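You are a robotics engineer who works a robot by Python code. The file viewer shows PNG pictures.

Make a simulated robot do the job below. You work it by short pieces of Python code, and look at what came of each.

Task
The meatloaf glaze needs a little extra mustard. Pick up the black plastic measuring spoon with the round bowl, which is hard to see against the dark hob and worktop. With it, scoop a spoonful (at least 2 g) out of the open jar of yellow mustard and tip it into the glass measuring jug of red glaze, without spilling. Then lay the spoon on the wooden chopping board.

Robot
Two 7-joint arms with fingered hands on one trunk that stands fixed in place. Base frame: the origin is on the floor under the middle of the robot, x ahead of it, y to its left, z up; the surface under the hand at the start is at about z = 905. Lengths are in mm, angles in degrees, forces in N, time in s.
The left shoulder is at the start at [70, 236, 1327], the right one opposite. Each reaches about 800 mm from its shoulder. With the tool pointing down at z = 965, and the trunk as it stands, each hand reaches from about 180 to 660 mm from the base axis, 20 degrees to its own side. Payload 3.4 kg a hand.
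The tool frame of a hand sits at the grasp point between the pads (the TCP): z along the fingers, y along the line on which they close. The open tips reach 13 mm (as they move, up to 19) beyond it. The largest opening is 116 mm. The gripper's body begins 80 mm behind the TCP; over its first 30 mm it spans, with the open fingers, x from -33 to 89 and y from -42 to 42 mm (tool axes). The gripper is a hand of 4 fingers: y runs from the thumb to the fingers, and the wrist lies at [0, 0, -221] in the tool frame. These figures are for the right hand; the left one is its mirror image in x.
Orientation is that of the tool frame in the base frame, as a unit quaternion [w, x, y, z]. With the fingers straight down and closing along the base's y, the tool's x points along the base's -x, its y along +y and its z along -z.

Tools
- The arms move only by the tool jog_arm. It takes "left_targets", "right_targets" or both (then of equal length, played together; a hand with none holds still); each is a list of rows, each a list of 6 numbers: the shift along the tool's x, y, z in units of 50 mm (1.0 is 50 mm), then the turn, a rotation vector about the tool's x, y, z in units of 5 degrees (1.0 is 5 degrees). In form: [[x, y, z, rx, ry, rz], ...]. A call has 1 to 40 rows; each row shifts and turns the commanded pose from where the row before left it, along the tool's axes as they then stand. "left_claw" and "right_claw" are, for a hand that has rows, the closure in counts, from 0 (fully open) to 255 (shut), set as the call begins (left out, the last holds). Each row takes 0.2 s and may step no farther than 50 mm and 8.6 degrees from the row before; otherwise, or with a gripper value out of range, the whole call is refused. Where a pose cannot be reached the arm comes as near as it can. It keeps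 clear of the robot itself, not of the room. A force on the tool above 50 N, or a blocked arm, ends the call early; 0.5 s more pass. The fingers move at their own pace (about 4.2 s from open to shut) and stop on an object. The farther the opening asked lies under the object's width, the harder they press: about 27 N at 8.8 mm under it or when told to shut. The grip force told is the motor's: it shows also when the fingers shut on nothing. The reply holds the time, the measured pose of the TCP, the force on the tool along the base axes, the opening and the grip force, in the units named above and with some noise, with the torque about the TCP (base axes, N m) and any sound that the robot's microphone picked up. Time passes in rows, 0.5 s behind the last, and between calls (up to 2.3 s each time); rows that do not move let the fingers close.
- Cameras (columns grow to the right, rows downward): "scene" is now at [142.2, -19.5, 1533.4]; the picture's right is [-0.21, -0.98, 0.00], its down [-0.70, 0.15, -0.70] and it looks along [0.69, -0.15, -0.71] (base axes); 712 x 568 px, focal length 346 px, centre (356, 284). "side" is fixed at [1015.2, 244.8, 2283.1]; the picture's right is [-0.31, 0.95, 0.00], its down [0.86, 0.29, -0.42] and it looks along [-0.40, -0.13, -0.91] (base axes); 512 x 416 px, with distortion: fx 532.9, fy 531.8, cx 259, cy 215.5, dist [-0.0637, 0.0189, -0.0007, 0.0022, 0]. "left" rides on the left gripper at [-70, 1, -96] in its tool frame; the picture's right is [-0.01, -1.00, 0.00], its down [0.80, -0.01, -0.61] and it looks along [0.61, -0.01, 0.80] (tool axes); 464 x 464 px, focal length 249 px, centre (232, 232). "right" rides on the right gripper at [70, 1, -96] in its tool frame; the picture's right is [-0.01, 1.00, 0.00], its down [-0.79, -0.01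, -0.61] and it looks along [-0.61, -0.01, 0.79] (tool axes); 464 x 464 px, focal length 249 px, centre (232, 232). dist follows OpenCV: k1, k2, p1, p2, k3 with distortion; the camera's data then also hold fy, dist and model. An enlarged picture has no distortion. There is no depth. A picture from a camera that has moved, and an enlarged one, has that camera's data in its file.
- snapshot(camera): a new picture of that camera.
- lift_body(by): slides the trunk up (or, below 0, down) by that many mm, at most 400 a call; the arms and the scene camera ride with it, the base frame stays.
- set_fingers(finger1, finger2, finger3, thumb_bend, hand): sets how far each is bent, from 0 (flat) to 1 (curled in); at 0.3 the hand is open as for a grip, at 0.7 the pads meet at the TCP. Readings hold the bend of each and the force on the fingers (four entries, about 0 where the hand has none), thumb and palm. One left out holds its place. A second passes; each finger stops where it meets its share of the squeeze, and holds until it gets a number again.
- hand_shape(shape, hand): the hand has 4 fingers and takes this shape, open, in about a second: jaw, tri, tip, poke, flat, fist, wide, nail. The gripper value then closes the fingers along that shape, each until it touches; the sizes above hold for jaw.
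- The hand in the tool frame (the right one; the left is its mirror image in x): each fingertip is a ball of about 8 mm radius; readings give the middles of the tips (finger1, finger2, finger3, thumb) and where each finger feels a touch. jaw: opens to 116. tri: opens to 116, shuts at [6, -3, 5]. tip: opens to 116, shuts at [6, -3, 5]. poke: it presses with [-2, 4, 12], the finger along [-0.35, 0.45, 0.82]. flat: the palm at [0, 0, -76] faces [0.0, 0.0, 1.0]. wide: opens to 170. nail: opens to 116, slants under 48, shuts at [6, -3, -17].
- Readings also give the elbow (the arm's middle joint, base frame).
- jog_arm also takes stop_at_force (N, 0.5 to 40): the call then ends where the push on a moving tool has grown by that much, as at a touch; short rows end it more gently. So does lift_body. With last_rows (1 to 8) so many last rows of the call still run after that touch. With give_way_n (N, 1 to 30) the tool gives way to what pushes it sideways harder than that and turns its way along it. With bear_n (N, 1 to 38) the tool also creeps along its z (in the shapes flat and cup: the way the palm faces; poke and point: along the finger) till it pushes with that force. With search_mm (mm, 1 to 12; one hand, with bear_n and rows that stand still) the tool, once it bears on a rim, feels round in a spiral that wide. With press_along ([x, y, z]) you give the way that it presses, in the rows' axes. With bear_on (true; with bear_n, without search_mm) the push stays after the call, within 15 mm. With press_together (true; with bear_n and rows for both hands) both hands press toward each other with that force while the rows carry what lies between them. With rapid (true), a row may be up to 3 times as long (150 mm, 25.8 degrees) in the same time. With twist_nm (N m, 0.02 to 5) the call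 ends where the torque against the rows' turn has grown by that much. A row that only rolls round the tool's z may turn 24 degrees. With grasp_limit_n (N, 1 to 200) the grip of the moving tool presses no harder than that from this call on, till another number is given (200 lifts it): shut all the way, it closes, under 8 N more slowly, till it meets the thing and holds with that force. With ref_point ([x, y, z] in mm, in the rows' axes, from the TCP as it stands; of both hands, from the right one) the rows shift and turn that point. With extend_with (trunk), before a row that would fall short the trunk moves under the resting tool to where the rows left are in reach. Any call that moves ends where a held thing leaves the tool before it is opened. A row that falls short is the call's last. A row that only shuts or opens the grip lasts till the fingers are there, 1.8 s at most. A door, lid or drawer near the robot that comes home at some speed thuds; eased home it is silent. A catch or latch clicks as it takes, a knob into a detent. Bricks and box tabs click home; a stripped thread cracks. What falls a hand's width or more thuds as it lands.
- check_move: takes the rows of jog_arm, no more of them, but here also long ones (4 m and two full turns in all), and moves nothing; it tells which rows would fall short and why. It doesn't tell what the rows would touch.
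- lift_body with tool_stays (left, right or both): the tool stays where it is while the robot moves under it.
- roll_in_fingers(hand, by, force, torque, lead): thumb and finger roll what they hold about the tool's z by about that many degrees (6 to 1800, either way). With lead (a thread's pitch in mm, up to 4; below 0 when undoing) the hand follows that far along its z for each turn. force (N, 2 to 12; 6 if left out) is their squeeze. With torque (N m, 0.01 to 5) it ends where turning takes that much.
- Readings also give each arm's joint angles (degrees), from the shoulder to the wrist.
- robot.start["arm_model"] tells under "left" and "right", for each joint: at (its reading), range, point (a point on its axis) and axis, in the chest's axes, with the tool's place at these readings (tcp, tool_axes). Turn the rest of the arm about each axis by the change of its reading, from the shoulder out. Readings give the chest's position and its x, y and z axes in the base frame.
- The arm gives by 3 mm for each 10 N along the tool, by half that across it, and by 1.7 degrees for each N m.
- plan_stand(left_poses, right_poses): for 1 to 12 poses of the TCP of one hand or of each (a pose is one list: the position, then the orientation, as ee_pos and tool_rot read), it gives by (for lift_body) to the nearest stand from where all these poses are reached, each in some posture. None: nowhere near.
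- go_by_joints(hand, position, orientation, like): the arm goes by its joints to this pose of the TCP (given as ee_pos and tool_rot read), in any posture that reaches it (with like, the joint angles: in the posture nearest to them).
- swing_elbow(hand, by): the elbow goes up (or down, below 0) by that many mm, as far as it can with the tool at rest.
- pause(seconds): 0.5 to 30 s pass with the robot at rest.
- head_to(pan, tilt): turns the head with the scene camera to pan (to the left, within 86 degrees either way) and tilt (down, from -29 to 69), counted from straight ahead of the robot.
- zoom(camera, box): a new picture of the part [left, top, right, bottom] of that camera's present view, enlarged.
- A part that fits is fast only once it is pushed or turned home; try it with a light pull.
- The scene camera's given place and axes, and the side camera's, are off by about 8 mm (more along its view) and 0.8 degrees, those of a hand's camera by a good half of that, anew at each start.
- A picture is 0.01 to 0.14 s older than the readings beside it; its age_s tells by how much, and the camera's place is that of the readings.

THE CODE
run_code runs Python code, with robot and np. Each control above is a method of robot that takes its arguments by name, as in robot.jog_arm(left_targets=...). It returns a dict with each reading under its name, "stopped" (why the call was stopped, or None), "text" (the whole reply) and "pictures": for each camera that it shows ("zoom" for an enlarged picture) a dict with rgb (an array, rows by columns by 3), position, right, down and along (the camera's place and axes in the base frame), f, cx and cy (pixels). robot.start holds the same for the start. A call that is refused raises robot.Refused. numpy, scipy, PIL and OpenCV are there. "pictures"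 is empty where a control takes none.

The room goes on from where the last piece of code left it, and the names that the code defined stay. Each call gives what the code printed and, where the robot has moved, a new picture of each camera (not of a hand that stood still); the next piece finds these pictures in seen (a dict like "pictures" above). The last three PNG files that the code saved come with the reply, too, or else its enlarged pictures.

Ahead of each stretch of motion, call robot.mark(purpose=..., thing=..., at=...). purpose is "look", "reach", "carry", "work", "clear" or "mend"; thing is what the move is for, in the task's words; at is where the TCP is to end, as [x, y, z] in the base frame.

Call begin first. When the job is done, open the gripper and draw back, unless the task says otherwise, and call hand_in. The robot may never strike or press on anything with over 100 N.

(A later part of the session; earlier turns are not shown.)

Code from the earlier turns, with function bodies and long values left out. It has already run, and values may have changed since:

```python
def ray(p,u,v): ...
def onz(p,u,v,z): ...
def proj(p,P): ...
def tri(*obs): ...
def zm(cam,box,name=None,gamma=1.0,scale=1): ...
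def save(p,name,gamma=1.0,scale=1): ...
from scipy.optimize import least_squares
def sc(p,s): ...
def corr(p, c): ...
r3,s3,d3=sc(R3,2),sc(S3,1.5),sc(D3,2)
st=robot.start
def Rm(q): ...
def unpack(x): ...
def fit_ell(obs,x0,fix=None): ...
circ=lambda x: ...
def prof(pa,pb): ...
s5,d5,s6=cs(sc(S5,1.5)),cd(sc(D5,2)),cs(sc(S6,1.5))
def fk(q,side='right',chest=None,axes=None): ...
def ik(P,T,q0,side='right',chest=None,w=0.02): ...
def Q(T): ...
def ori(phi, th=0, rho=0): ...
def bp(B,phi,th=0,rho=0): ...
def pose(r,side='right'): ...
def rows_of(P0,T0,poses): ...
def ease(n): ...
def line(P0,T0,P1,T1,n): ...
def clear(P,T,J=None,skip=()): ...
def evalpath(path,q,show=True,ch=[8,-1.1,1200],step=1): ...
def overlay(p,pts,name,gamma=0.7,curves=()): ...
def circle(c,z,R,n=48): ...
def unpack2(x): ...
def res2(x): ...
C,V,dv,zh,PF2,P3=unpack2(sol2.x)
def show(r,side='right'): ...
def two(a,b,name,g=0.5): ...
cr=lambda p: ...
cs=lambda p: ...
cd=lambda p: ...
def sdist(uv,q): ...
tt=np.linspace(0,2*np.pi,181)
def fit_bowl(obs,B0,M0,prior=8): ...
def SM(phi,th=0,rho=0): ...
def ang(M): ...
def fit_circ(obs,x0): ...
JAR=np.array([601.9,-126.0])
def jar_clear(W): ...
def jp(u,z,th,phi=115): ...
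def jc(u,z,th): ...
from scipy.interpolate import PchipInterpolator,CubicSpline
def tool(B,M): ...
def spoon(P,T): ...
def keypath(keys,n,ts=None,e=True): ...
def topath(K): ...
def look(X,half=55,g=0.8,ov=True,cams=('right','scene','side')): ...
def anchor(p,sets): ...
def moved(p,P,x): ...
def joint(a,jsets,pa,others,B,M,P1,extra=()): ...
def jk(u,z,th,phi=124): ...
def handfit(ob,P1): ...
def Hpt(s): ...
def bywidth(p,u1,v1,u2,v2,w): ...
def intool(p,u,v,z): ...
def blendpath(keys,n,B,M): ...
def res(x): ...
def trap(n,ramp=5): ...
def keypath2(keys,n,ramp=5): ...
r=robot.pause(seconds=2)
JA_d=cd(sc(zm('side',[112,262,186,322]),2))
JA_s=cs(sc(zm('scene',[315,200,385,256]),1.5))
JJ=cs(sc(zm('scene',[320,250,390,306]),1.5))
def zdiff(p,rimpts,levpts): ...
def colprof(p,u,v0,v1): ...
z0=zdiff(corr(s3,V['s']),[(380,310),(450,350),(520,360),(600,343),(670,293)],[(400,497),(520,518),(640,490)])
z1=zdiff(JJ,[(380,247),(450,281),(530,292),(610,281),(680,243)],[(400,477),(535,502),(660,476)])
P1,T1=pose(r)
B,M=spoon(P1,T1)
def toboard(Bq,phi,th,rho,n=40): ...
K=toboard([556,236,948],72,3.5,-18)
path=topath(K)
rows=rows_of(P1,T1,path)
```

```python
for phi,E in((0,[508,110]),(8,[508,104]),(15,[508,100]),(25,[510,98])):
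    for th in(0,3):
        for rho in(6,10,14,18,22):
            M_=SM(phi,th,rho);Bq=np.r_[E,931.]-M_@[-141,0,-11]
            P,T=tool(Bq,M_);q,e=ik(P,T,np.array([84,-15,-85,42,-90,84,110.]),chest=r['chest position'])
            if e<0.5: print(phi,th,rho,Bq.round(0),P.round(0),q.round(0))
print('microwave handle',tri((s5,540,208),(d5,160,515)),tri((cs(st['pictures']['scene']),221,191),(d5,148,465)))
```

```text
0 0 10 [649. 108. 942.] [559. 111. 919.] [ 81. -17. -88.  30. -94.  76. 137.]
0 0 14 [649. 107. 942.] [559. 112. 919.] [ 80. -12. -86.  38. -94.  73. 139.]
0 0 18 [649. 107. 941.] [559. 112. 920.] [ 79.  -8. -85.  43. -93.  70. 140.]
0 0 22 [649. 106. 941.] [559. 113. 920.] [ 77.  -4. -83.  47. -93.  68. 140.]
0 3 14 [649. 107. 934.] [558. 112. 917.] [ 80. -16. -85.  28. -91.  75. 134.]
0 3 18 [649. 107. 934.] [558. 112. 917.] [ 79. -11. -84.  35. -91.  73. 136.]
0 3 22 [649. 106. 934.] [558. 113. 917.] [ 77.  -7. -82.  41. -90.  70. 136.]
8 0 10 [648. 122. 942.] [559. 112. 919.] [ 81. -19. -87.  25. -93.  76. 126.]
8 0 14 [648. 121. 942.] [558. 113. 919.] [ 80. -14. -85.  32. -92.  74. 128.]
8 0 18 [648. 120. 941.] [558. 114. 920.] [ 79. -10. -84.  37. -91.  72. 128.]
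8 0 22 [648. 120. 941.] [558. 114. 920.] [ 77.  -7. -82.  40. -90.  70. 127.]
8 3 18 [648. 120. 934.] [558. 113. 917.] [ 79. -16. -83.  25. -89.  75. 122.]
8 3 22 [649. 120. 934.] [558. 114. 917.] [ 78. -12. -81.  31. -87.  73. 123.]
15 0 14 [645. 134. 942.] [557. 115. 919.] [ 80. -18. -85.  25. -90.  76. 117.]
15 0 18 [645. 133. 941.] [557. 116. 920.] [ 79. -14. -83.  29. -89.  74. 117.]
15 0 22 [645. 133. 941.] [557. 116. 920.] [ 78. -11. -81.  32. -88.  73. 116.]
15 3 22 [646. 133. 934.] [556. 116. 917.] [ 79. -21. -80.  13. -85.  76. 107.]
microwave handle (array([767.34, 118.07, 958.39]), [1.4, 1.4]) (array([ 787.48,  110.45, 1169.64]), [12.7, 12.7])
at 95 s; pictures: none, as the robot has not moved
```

```python
def keypath3(keys,n,w=3.0,ramp=5):
    K=np.array(keys,float);ts=np.r_[0,np.cumsum(np.linalg.norm(np.diff(K*[1,1,1,w,w,w],axis=0),axis=1))]
    return PchipInterpolator(ts/ts[-1],K)(np.minimum(1,trap(n,ramp)))
K=keypath3([np.r_[B,ang(M)],[716,-141,1019,-8,32,85],[712,-140,1024,-8,14,52],[700,-125,1029,-3,3,22],[675,-30,1027,0,1,15],[657,80,995,2,2,15],[651,116,950,2,2,15]],36)
path=topath(K);rows=rows_of(P1,T1,path);print(np.linalg.norm(np.array(rows)[:,3:],axis=1).max()*5,np.linalg.norm(np.array(rows)[:,:3],axis=1).max()*50)
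hc=[clear(P,T) for P,T in path];print(min(hc,key=lambda h:h[1]));assert min(h[1] for h in hc)>10
ck=robot.check_move(right_targets=rows_of(P1,T1,path+[(path[-1][0]-[0,0,26],path[-1][1])]))['text'];assert ck.startswith('every row'),ck
robot.mark(purpose='carry',thing='black plastic measuring spoon onto the wooden chopping board',at=[float(v) for v in path[-1][0]-[0,0,16]])
r=robot.jog_arm(right_targets=rows);show(r)
if r['stopped'] is None and min(r['right_finger forces'][:3])>2:
    P1,T1=pose(r)
    dz_=np.cumsum([2]*5+[1.2]*15)
    r=robot.jog_arm(right_targets=rows_of(P1,T1,[(P1-[0,0,d_],T1) for d_ in dz_]),stop_at_force=2.5);show(r)
P1,T1=pose(r);B,M=spoon(P1,T1);print(B,ang(M))
a,b,c=look(B+[-55,0,0],half=100,ov=False)
```

```text
7.6574009886002035 21.624869785407387
('jugh', 13.3)
stopped: None t 102.4
  ee_pos [558.6, 119.4, 931.2]
  tool_rot [0.008, -0.003, 0.992, 0.13]
  force [0.1, 0.2, -0.2]
  mean force None
  torque [0.02, 0.02, 0.02]
  grip_width 8.7
  grasp_force 7.2
  bend [0.72, 0.73, 0.73, 0.48]
  finger forces [6.7, 5.7, 5.9, 0.0, 6.5, 0.0]
  fingertips [[18.2, 13.2, -17.3], [-18.3, 12.3, -18.3], [-19.1, -11.2, -17.8], [18.8, -11.9, -16.7]]
  touch [[19.3, 7.2, -17.1], [-18.2, 5.9, -18.1], [-17.9, -4.9, -17.5], [19.1, -6.6, -17.6]]
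  joint angles [82.4, -13.7, -88.0, 33.6, -87.6, 74.2, 135.3]
  elbow [322.5, -142.8, 1171.8]
  chest [5.1, 2.0, 1205.8]
stopped: stopped in row 17 (right hand): the force on the tool changed by as much as was asked; the commanded pose now lies on the row's line, as far along as the tool got t 106.3
  ee_pos [560.3, 119.6, 910.0]
  tool_rot [0.008, -0.003, 0.992, 0.13]
  force [0.2, -0.5, 1.0]
  mean force None
  torque [-0.03, -0.01, -0.01]
  grip_width 8.8
  grasp_force 7.7
  bend [0.73, 0.73, 0.73, 0.48]
  finger forces [7.5, 5.6, 5.4, 0.0, 8.2, 0.0]
  fingertips [[18.7, 12.1, -17.1], [-18.3, 12.3, -18.3], [-19.1, -11.2, -17.8], [18.8, -11.9, -16.7]]
  touch [[19.3, 6.7, -17.3], [-17.7, 5.6, -18.0], [-18.0, -6.4, -17.4], [19.2, -6.7, -17.3]]
  joint angles [80.2, -15.8, -88.7, 29.4, -87.9, 72.5, 132.9]
  elbow [317.9, -131.7, 1162.9]
  chest [5.1, 2.0, 1205.7]
  > stopped in row 17 (right hand): the force on the tool changed by as much as was asked; the commanded pose now lies on the row's line, as far along as the tool got
[650.96 117.87 929.08] [ 1.88  1.97 14.92]
at 107 s; pictures: scene, right, side, a.png, b.png, c.png
```

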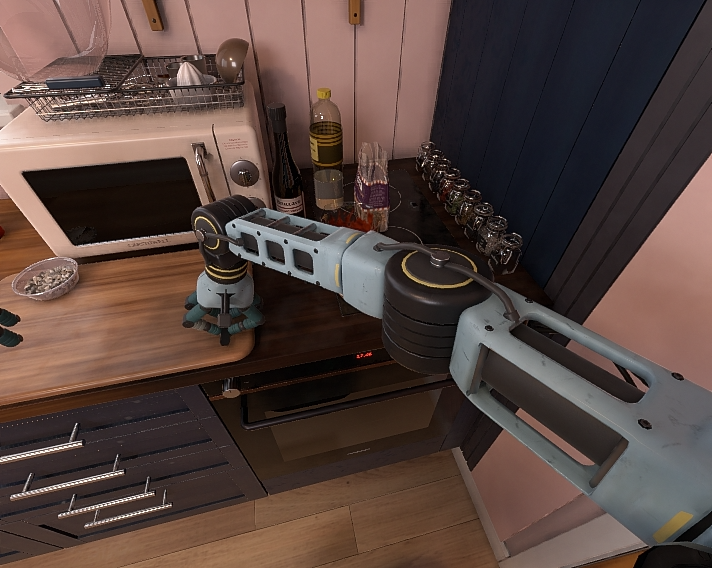

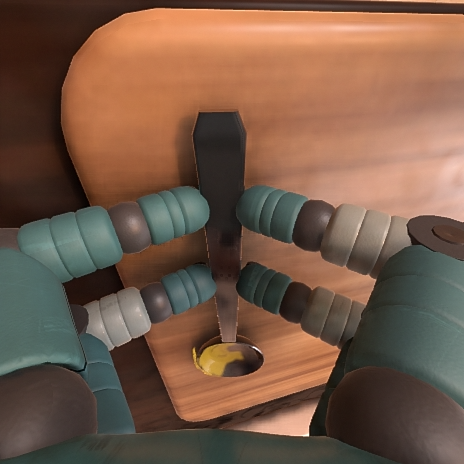

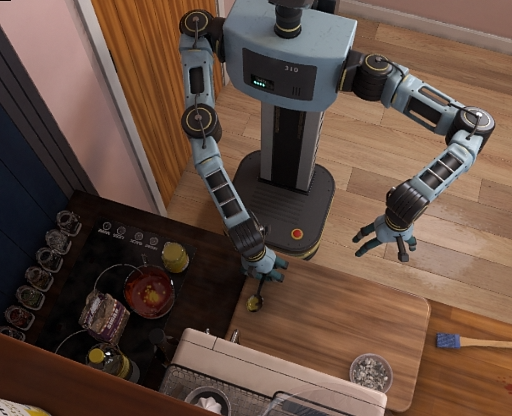

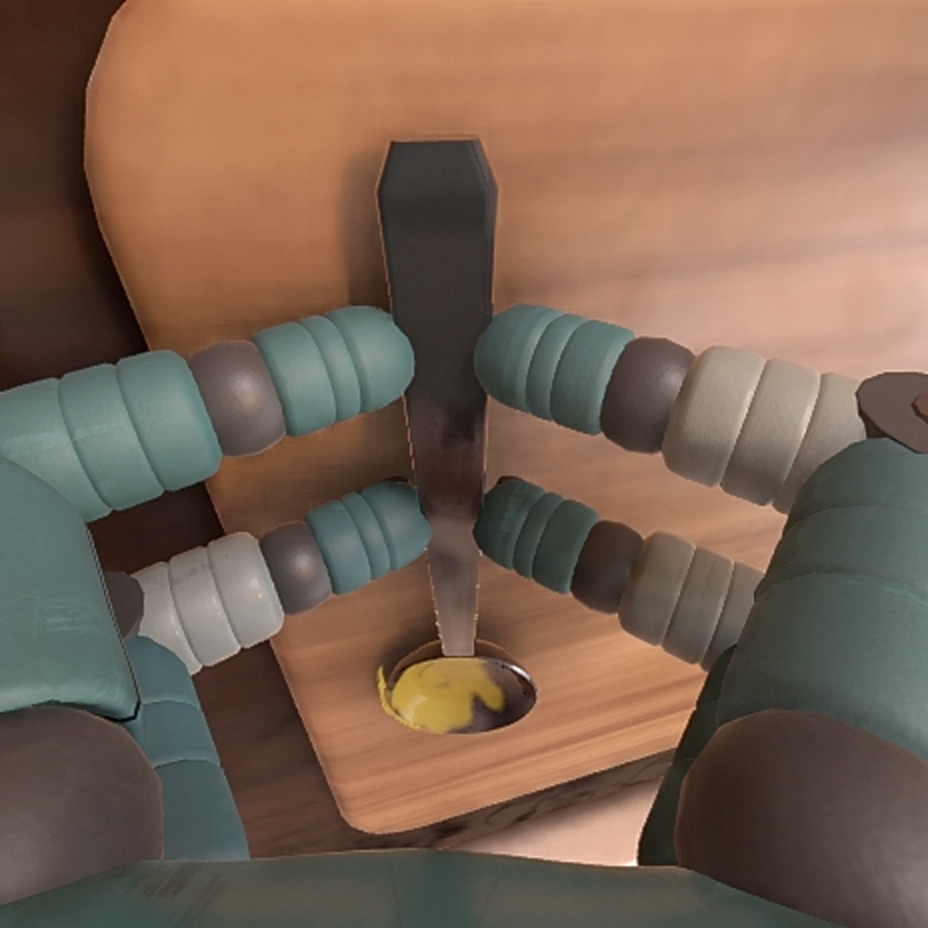

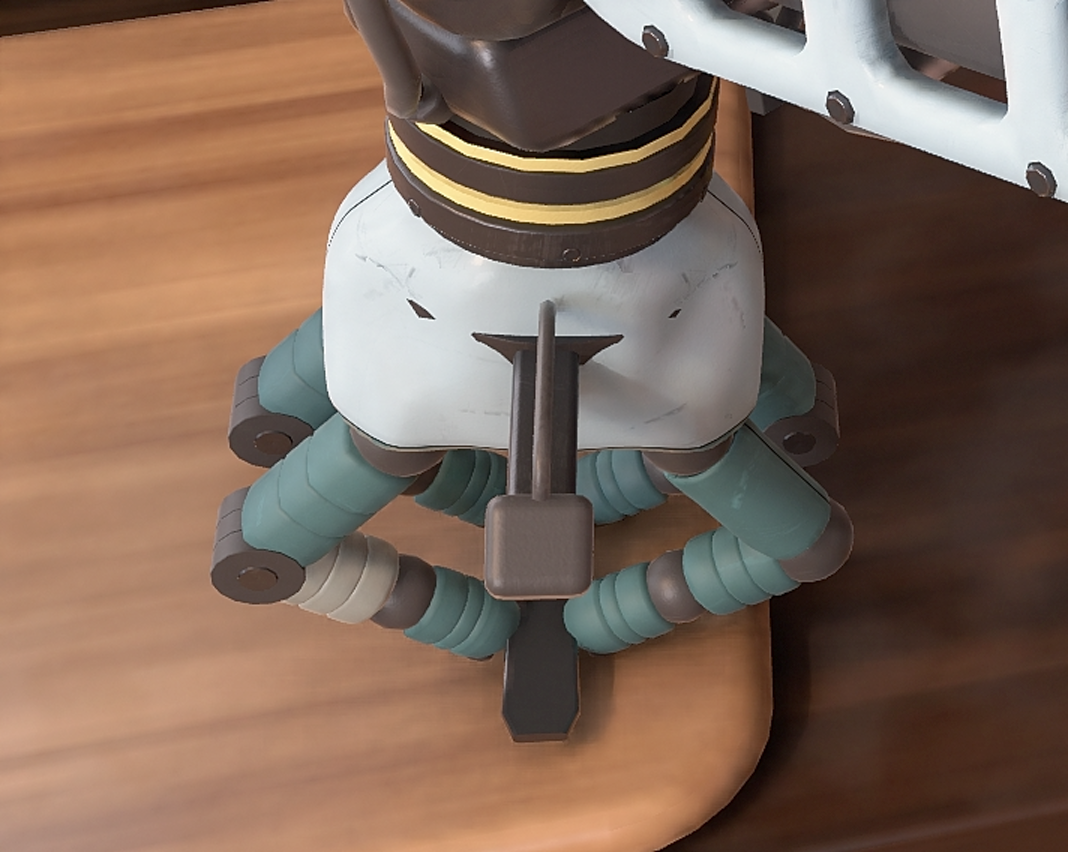

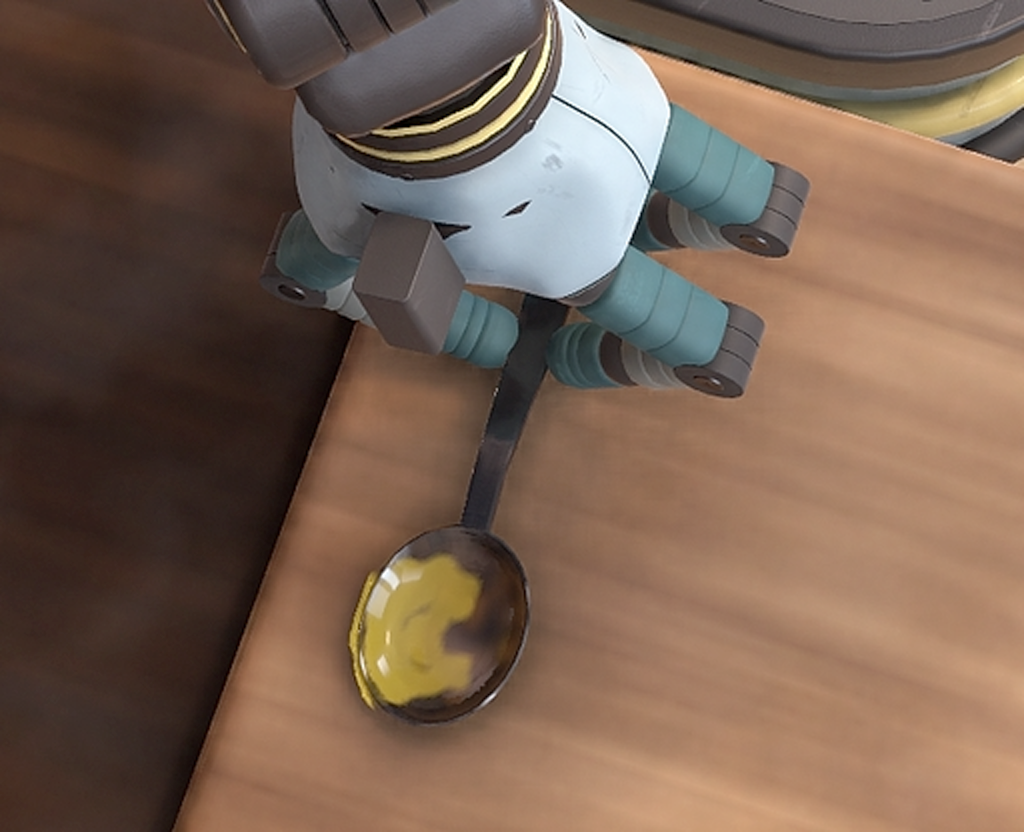

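```python
P1,T1=pose(r)
robot.mark(purpose='clear',thing='black plastic measuring spoon',at=[float(v) for v in P1+[0,0,2]])
r=robot.jog_arm(right_targets=rows_of(P1,T1,[(P1+[0,0,z],T1) for z in(1,2,2,2)]),right_claw=195);show(r)
a,b,c=look(B+[-55,0,0],half=100,ov=False)
```

```text
stopped: None t 109.1
  ee_pos [558.8, 120.1, 913.7]
  tool_rot [0.007, -0.003, 0.992, 0.129]
  force [1.3, 0.1, 2.6]
  mean force [-0.2, 0.42, 0.92]
  torque [-0.06, 0.04, 0.0]
  grip_width 27.2
  grasp_force 0.1
  bend [0.64, 0.65, 0.65, 0.48]
  finger forces [0.0, 0.0, 0.0, 0.0, 2.4, 0.0]
  fingertips [[18.6, 22.8, -18.1], [-19.1, 21.4, -17.7], [-19.3, -22.3, -18.0], [19.4, -20.1, -17.7]]
  touch [None, None, None, [21.7, -19.1, -9.7]]
  joint angles [80.5, -15.1, -88.7, 30.7, -88.0, 72.7, 133.6]
  elbow [323.7, -137.3, 1164.7]
  chest [4.8, 2.1, 1205.8]
at 109 s; pictures: scene, right, side, a.png, b.png, c.png
```

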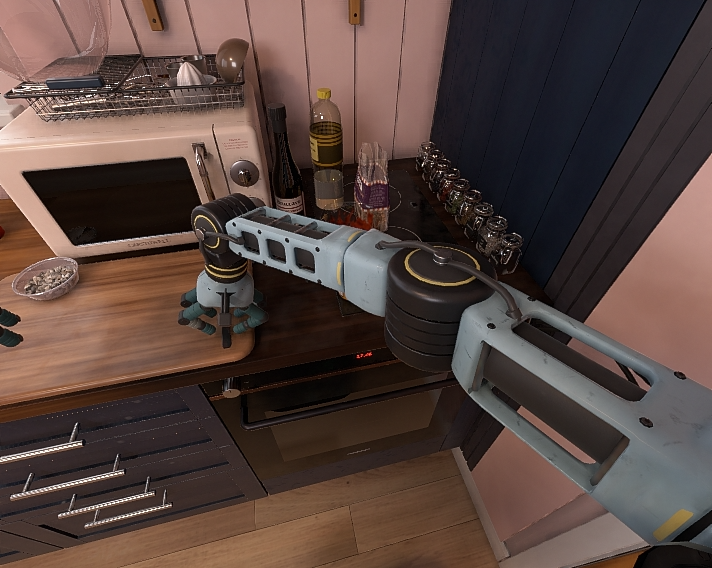

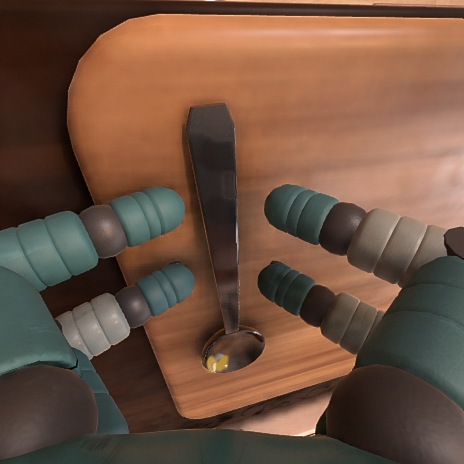

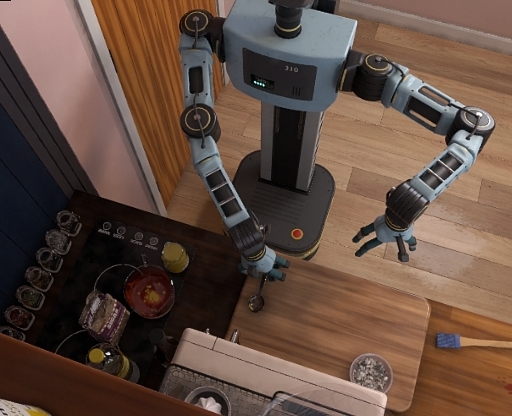

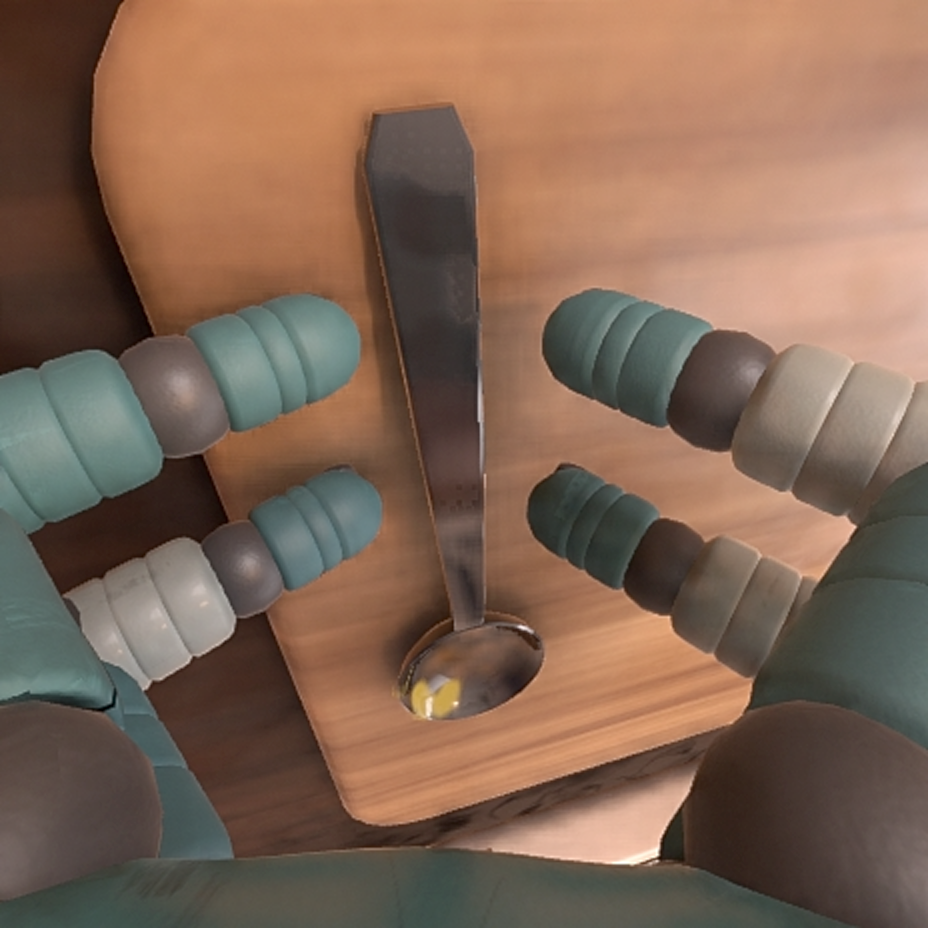

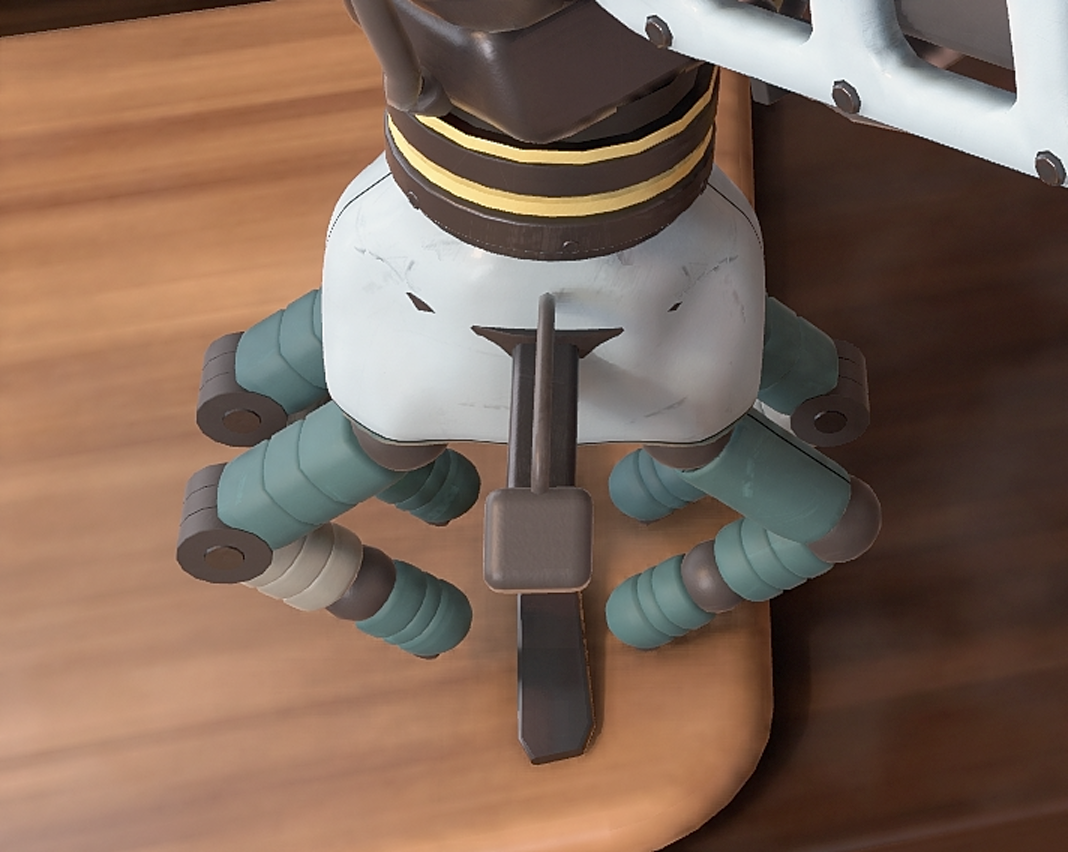

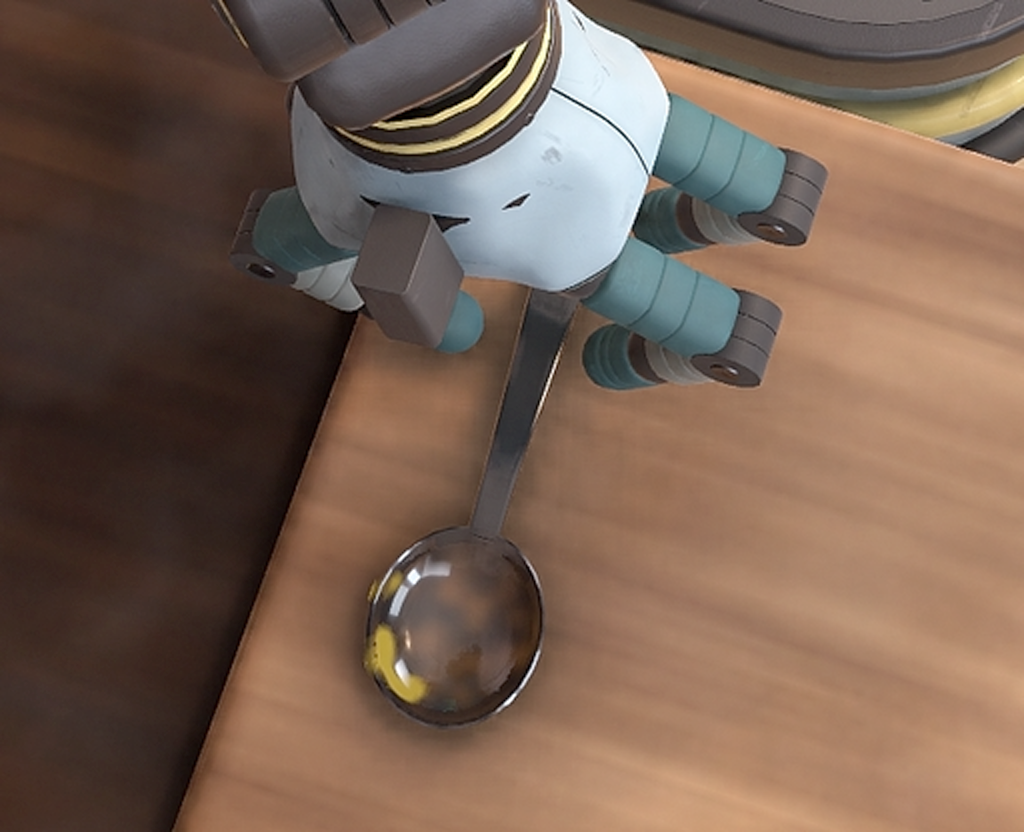

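```python
P1,T1=pose(r)
robot.mark(purpose='clear',thing='black plastic measuring spoon',at=[470,20,1080])
r=robot.jog_arm(right_targets=rows_of(P1,T1,line(P1,T1,P1+[-3,-5,50],T1,4)))
P1,T1=pose(r)
r=robot.jog_arm(right_targets=rows_of(P1,T1,line(P1,T1,[470,20,1080],ori(0,0,0),14)),right_claw=0);show(r)
save(sc(zm('side',[60,200,330,416]),2),'a.png',0.65)
save(sc(zm('side',[95,215,215,325]),2),'b.png',0.65)
save(sc(zm('right',[0,60,400,460]),2),'c.png',0.65)
```

```text
stopped: None t 114.5
  ee_pos [471.4, 22.5, 1079.9]
  tool_rot [-0.001, -0.002, 1.0, 0.0]
  force [0.7, -0.3, 0.5]
  mean force None
  torque [-0.01, -0.03, 0.02]
  grip_width 115.5
  grasp_force 0.2
  bend [0.3, 0.3, 0.3, 0.27]
  finger forces [0.0, 0.0, 0.1, 0.1, 0.0, 0.1]
  fingertips [[18.6, 66.3, 4.6], [-19.1, 66.2, 3.8], [-19.1, -66.2, 4.0], [18.7, -66.1, 5.5]]
  touch None
  joint angles [100.1, 9.5, -85.2, 78.8, -81.5, 98.1, 160.2]
  elbow [341.2, -253.8, 1257.5]
  chest [4.9, 1.6, 1205.8]
at 115 s; pictures: scene, right, side, a.png, b.png, c.png
```

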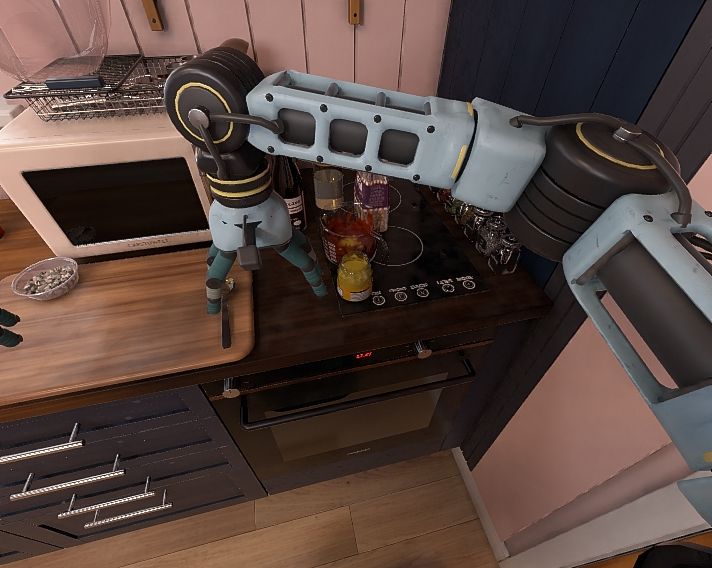

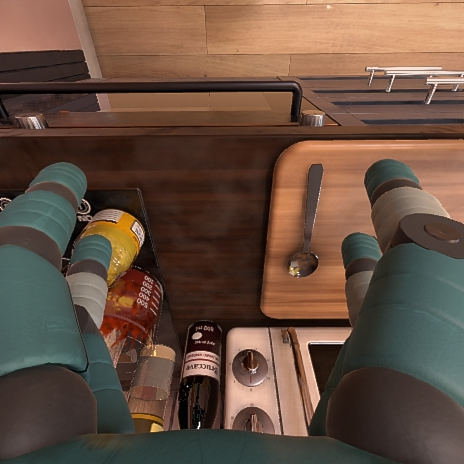

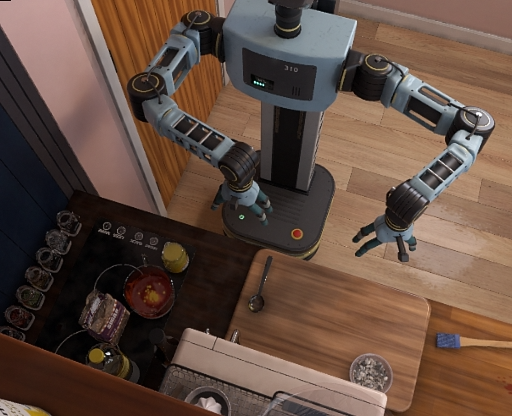

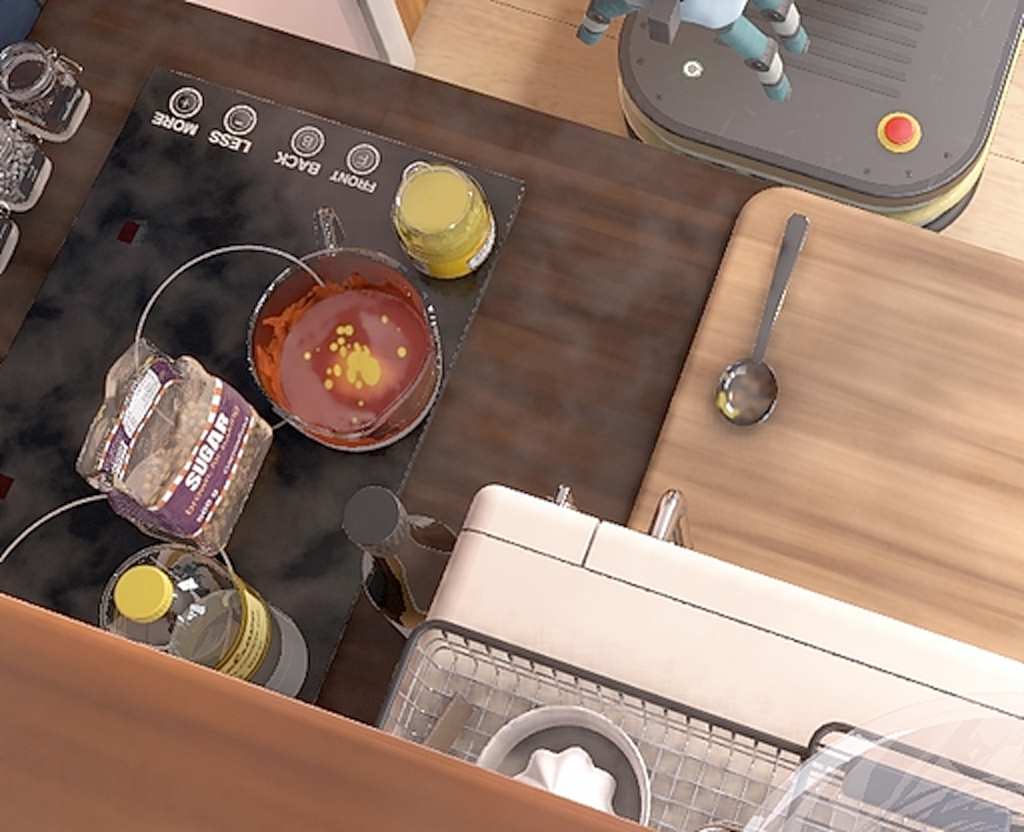

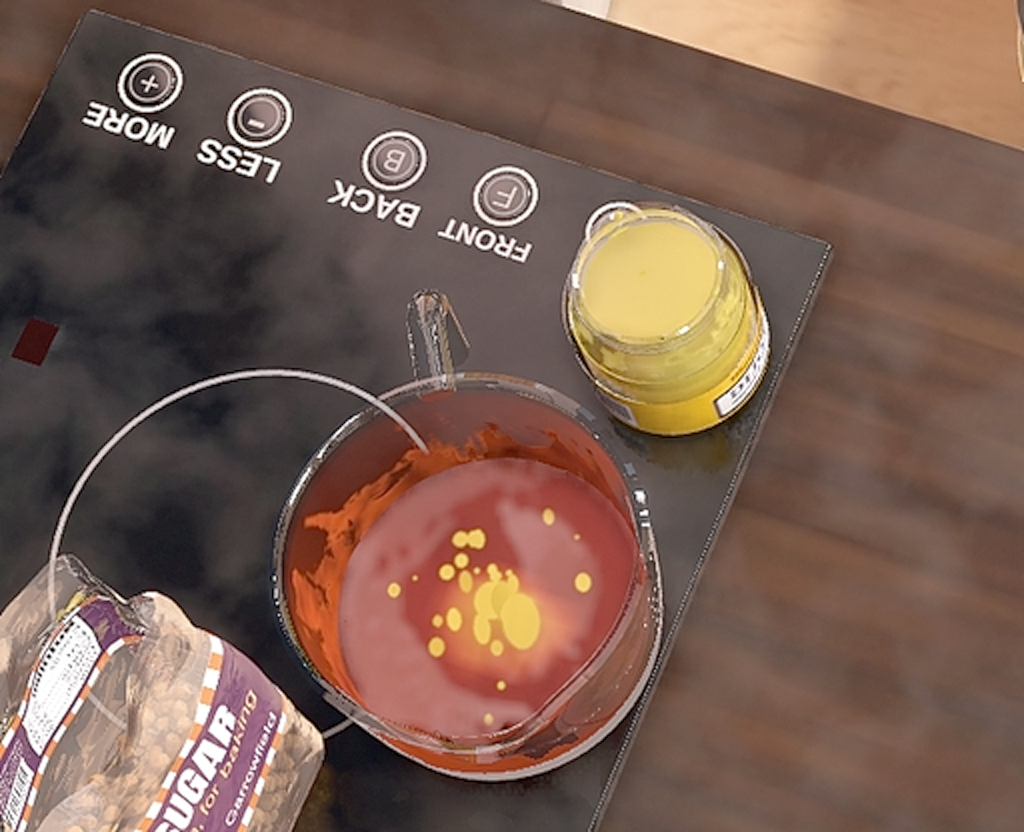

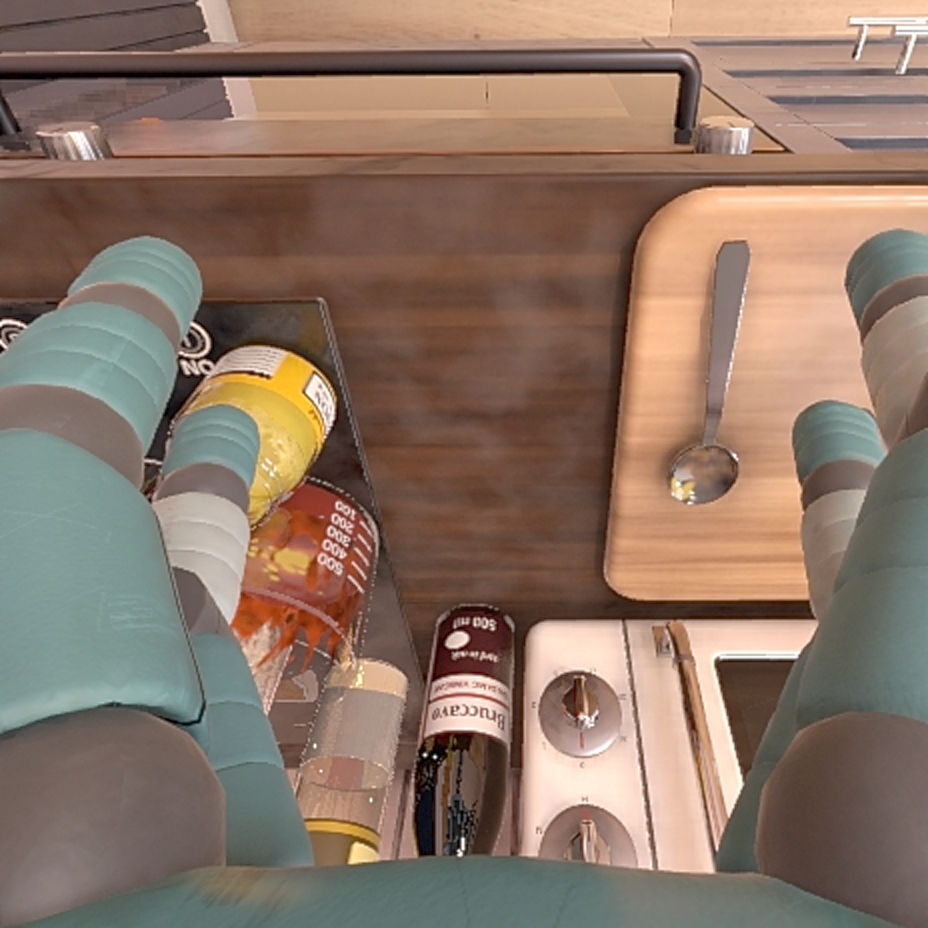

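Request:
hand_in()

```text
Handed in.
```

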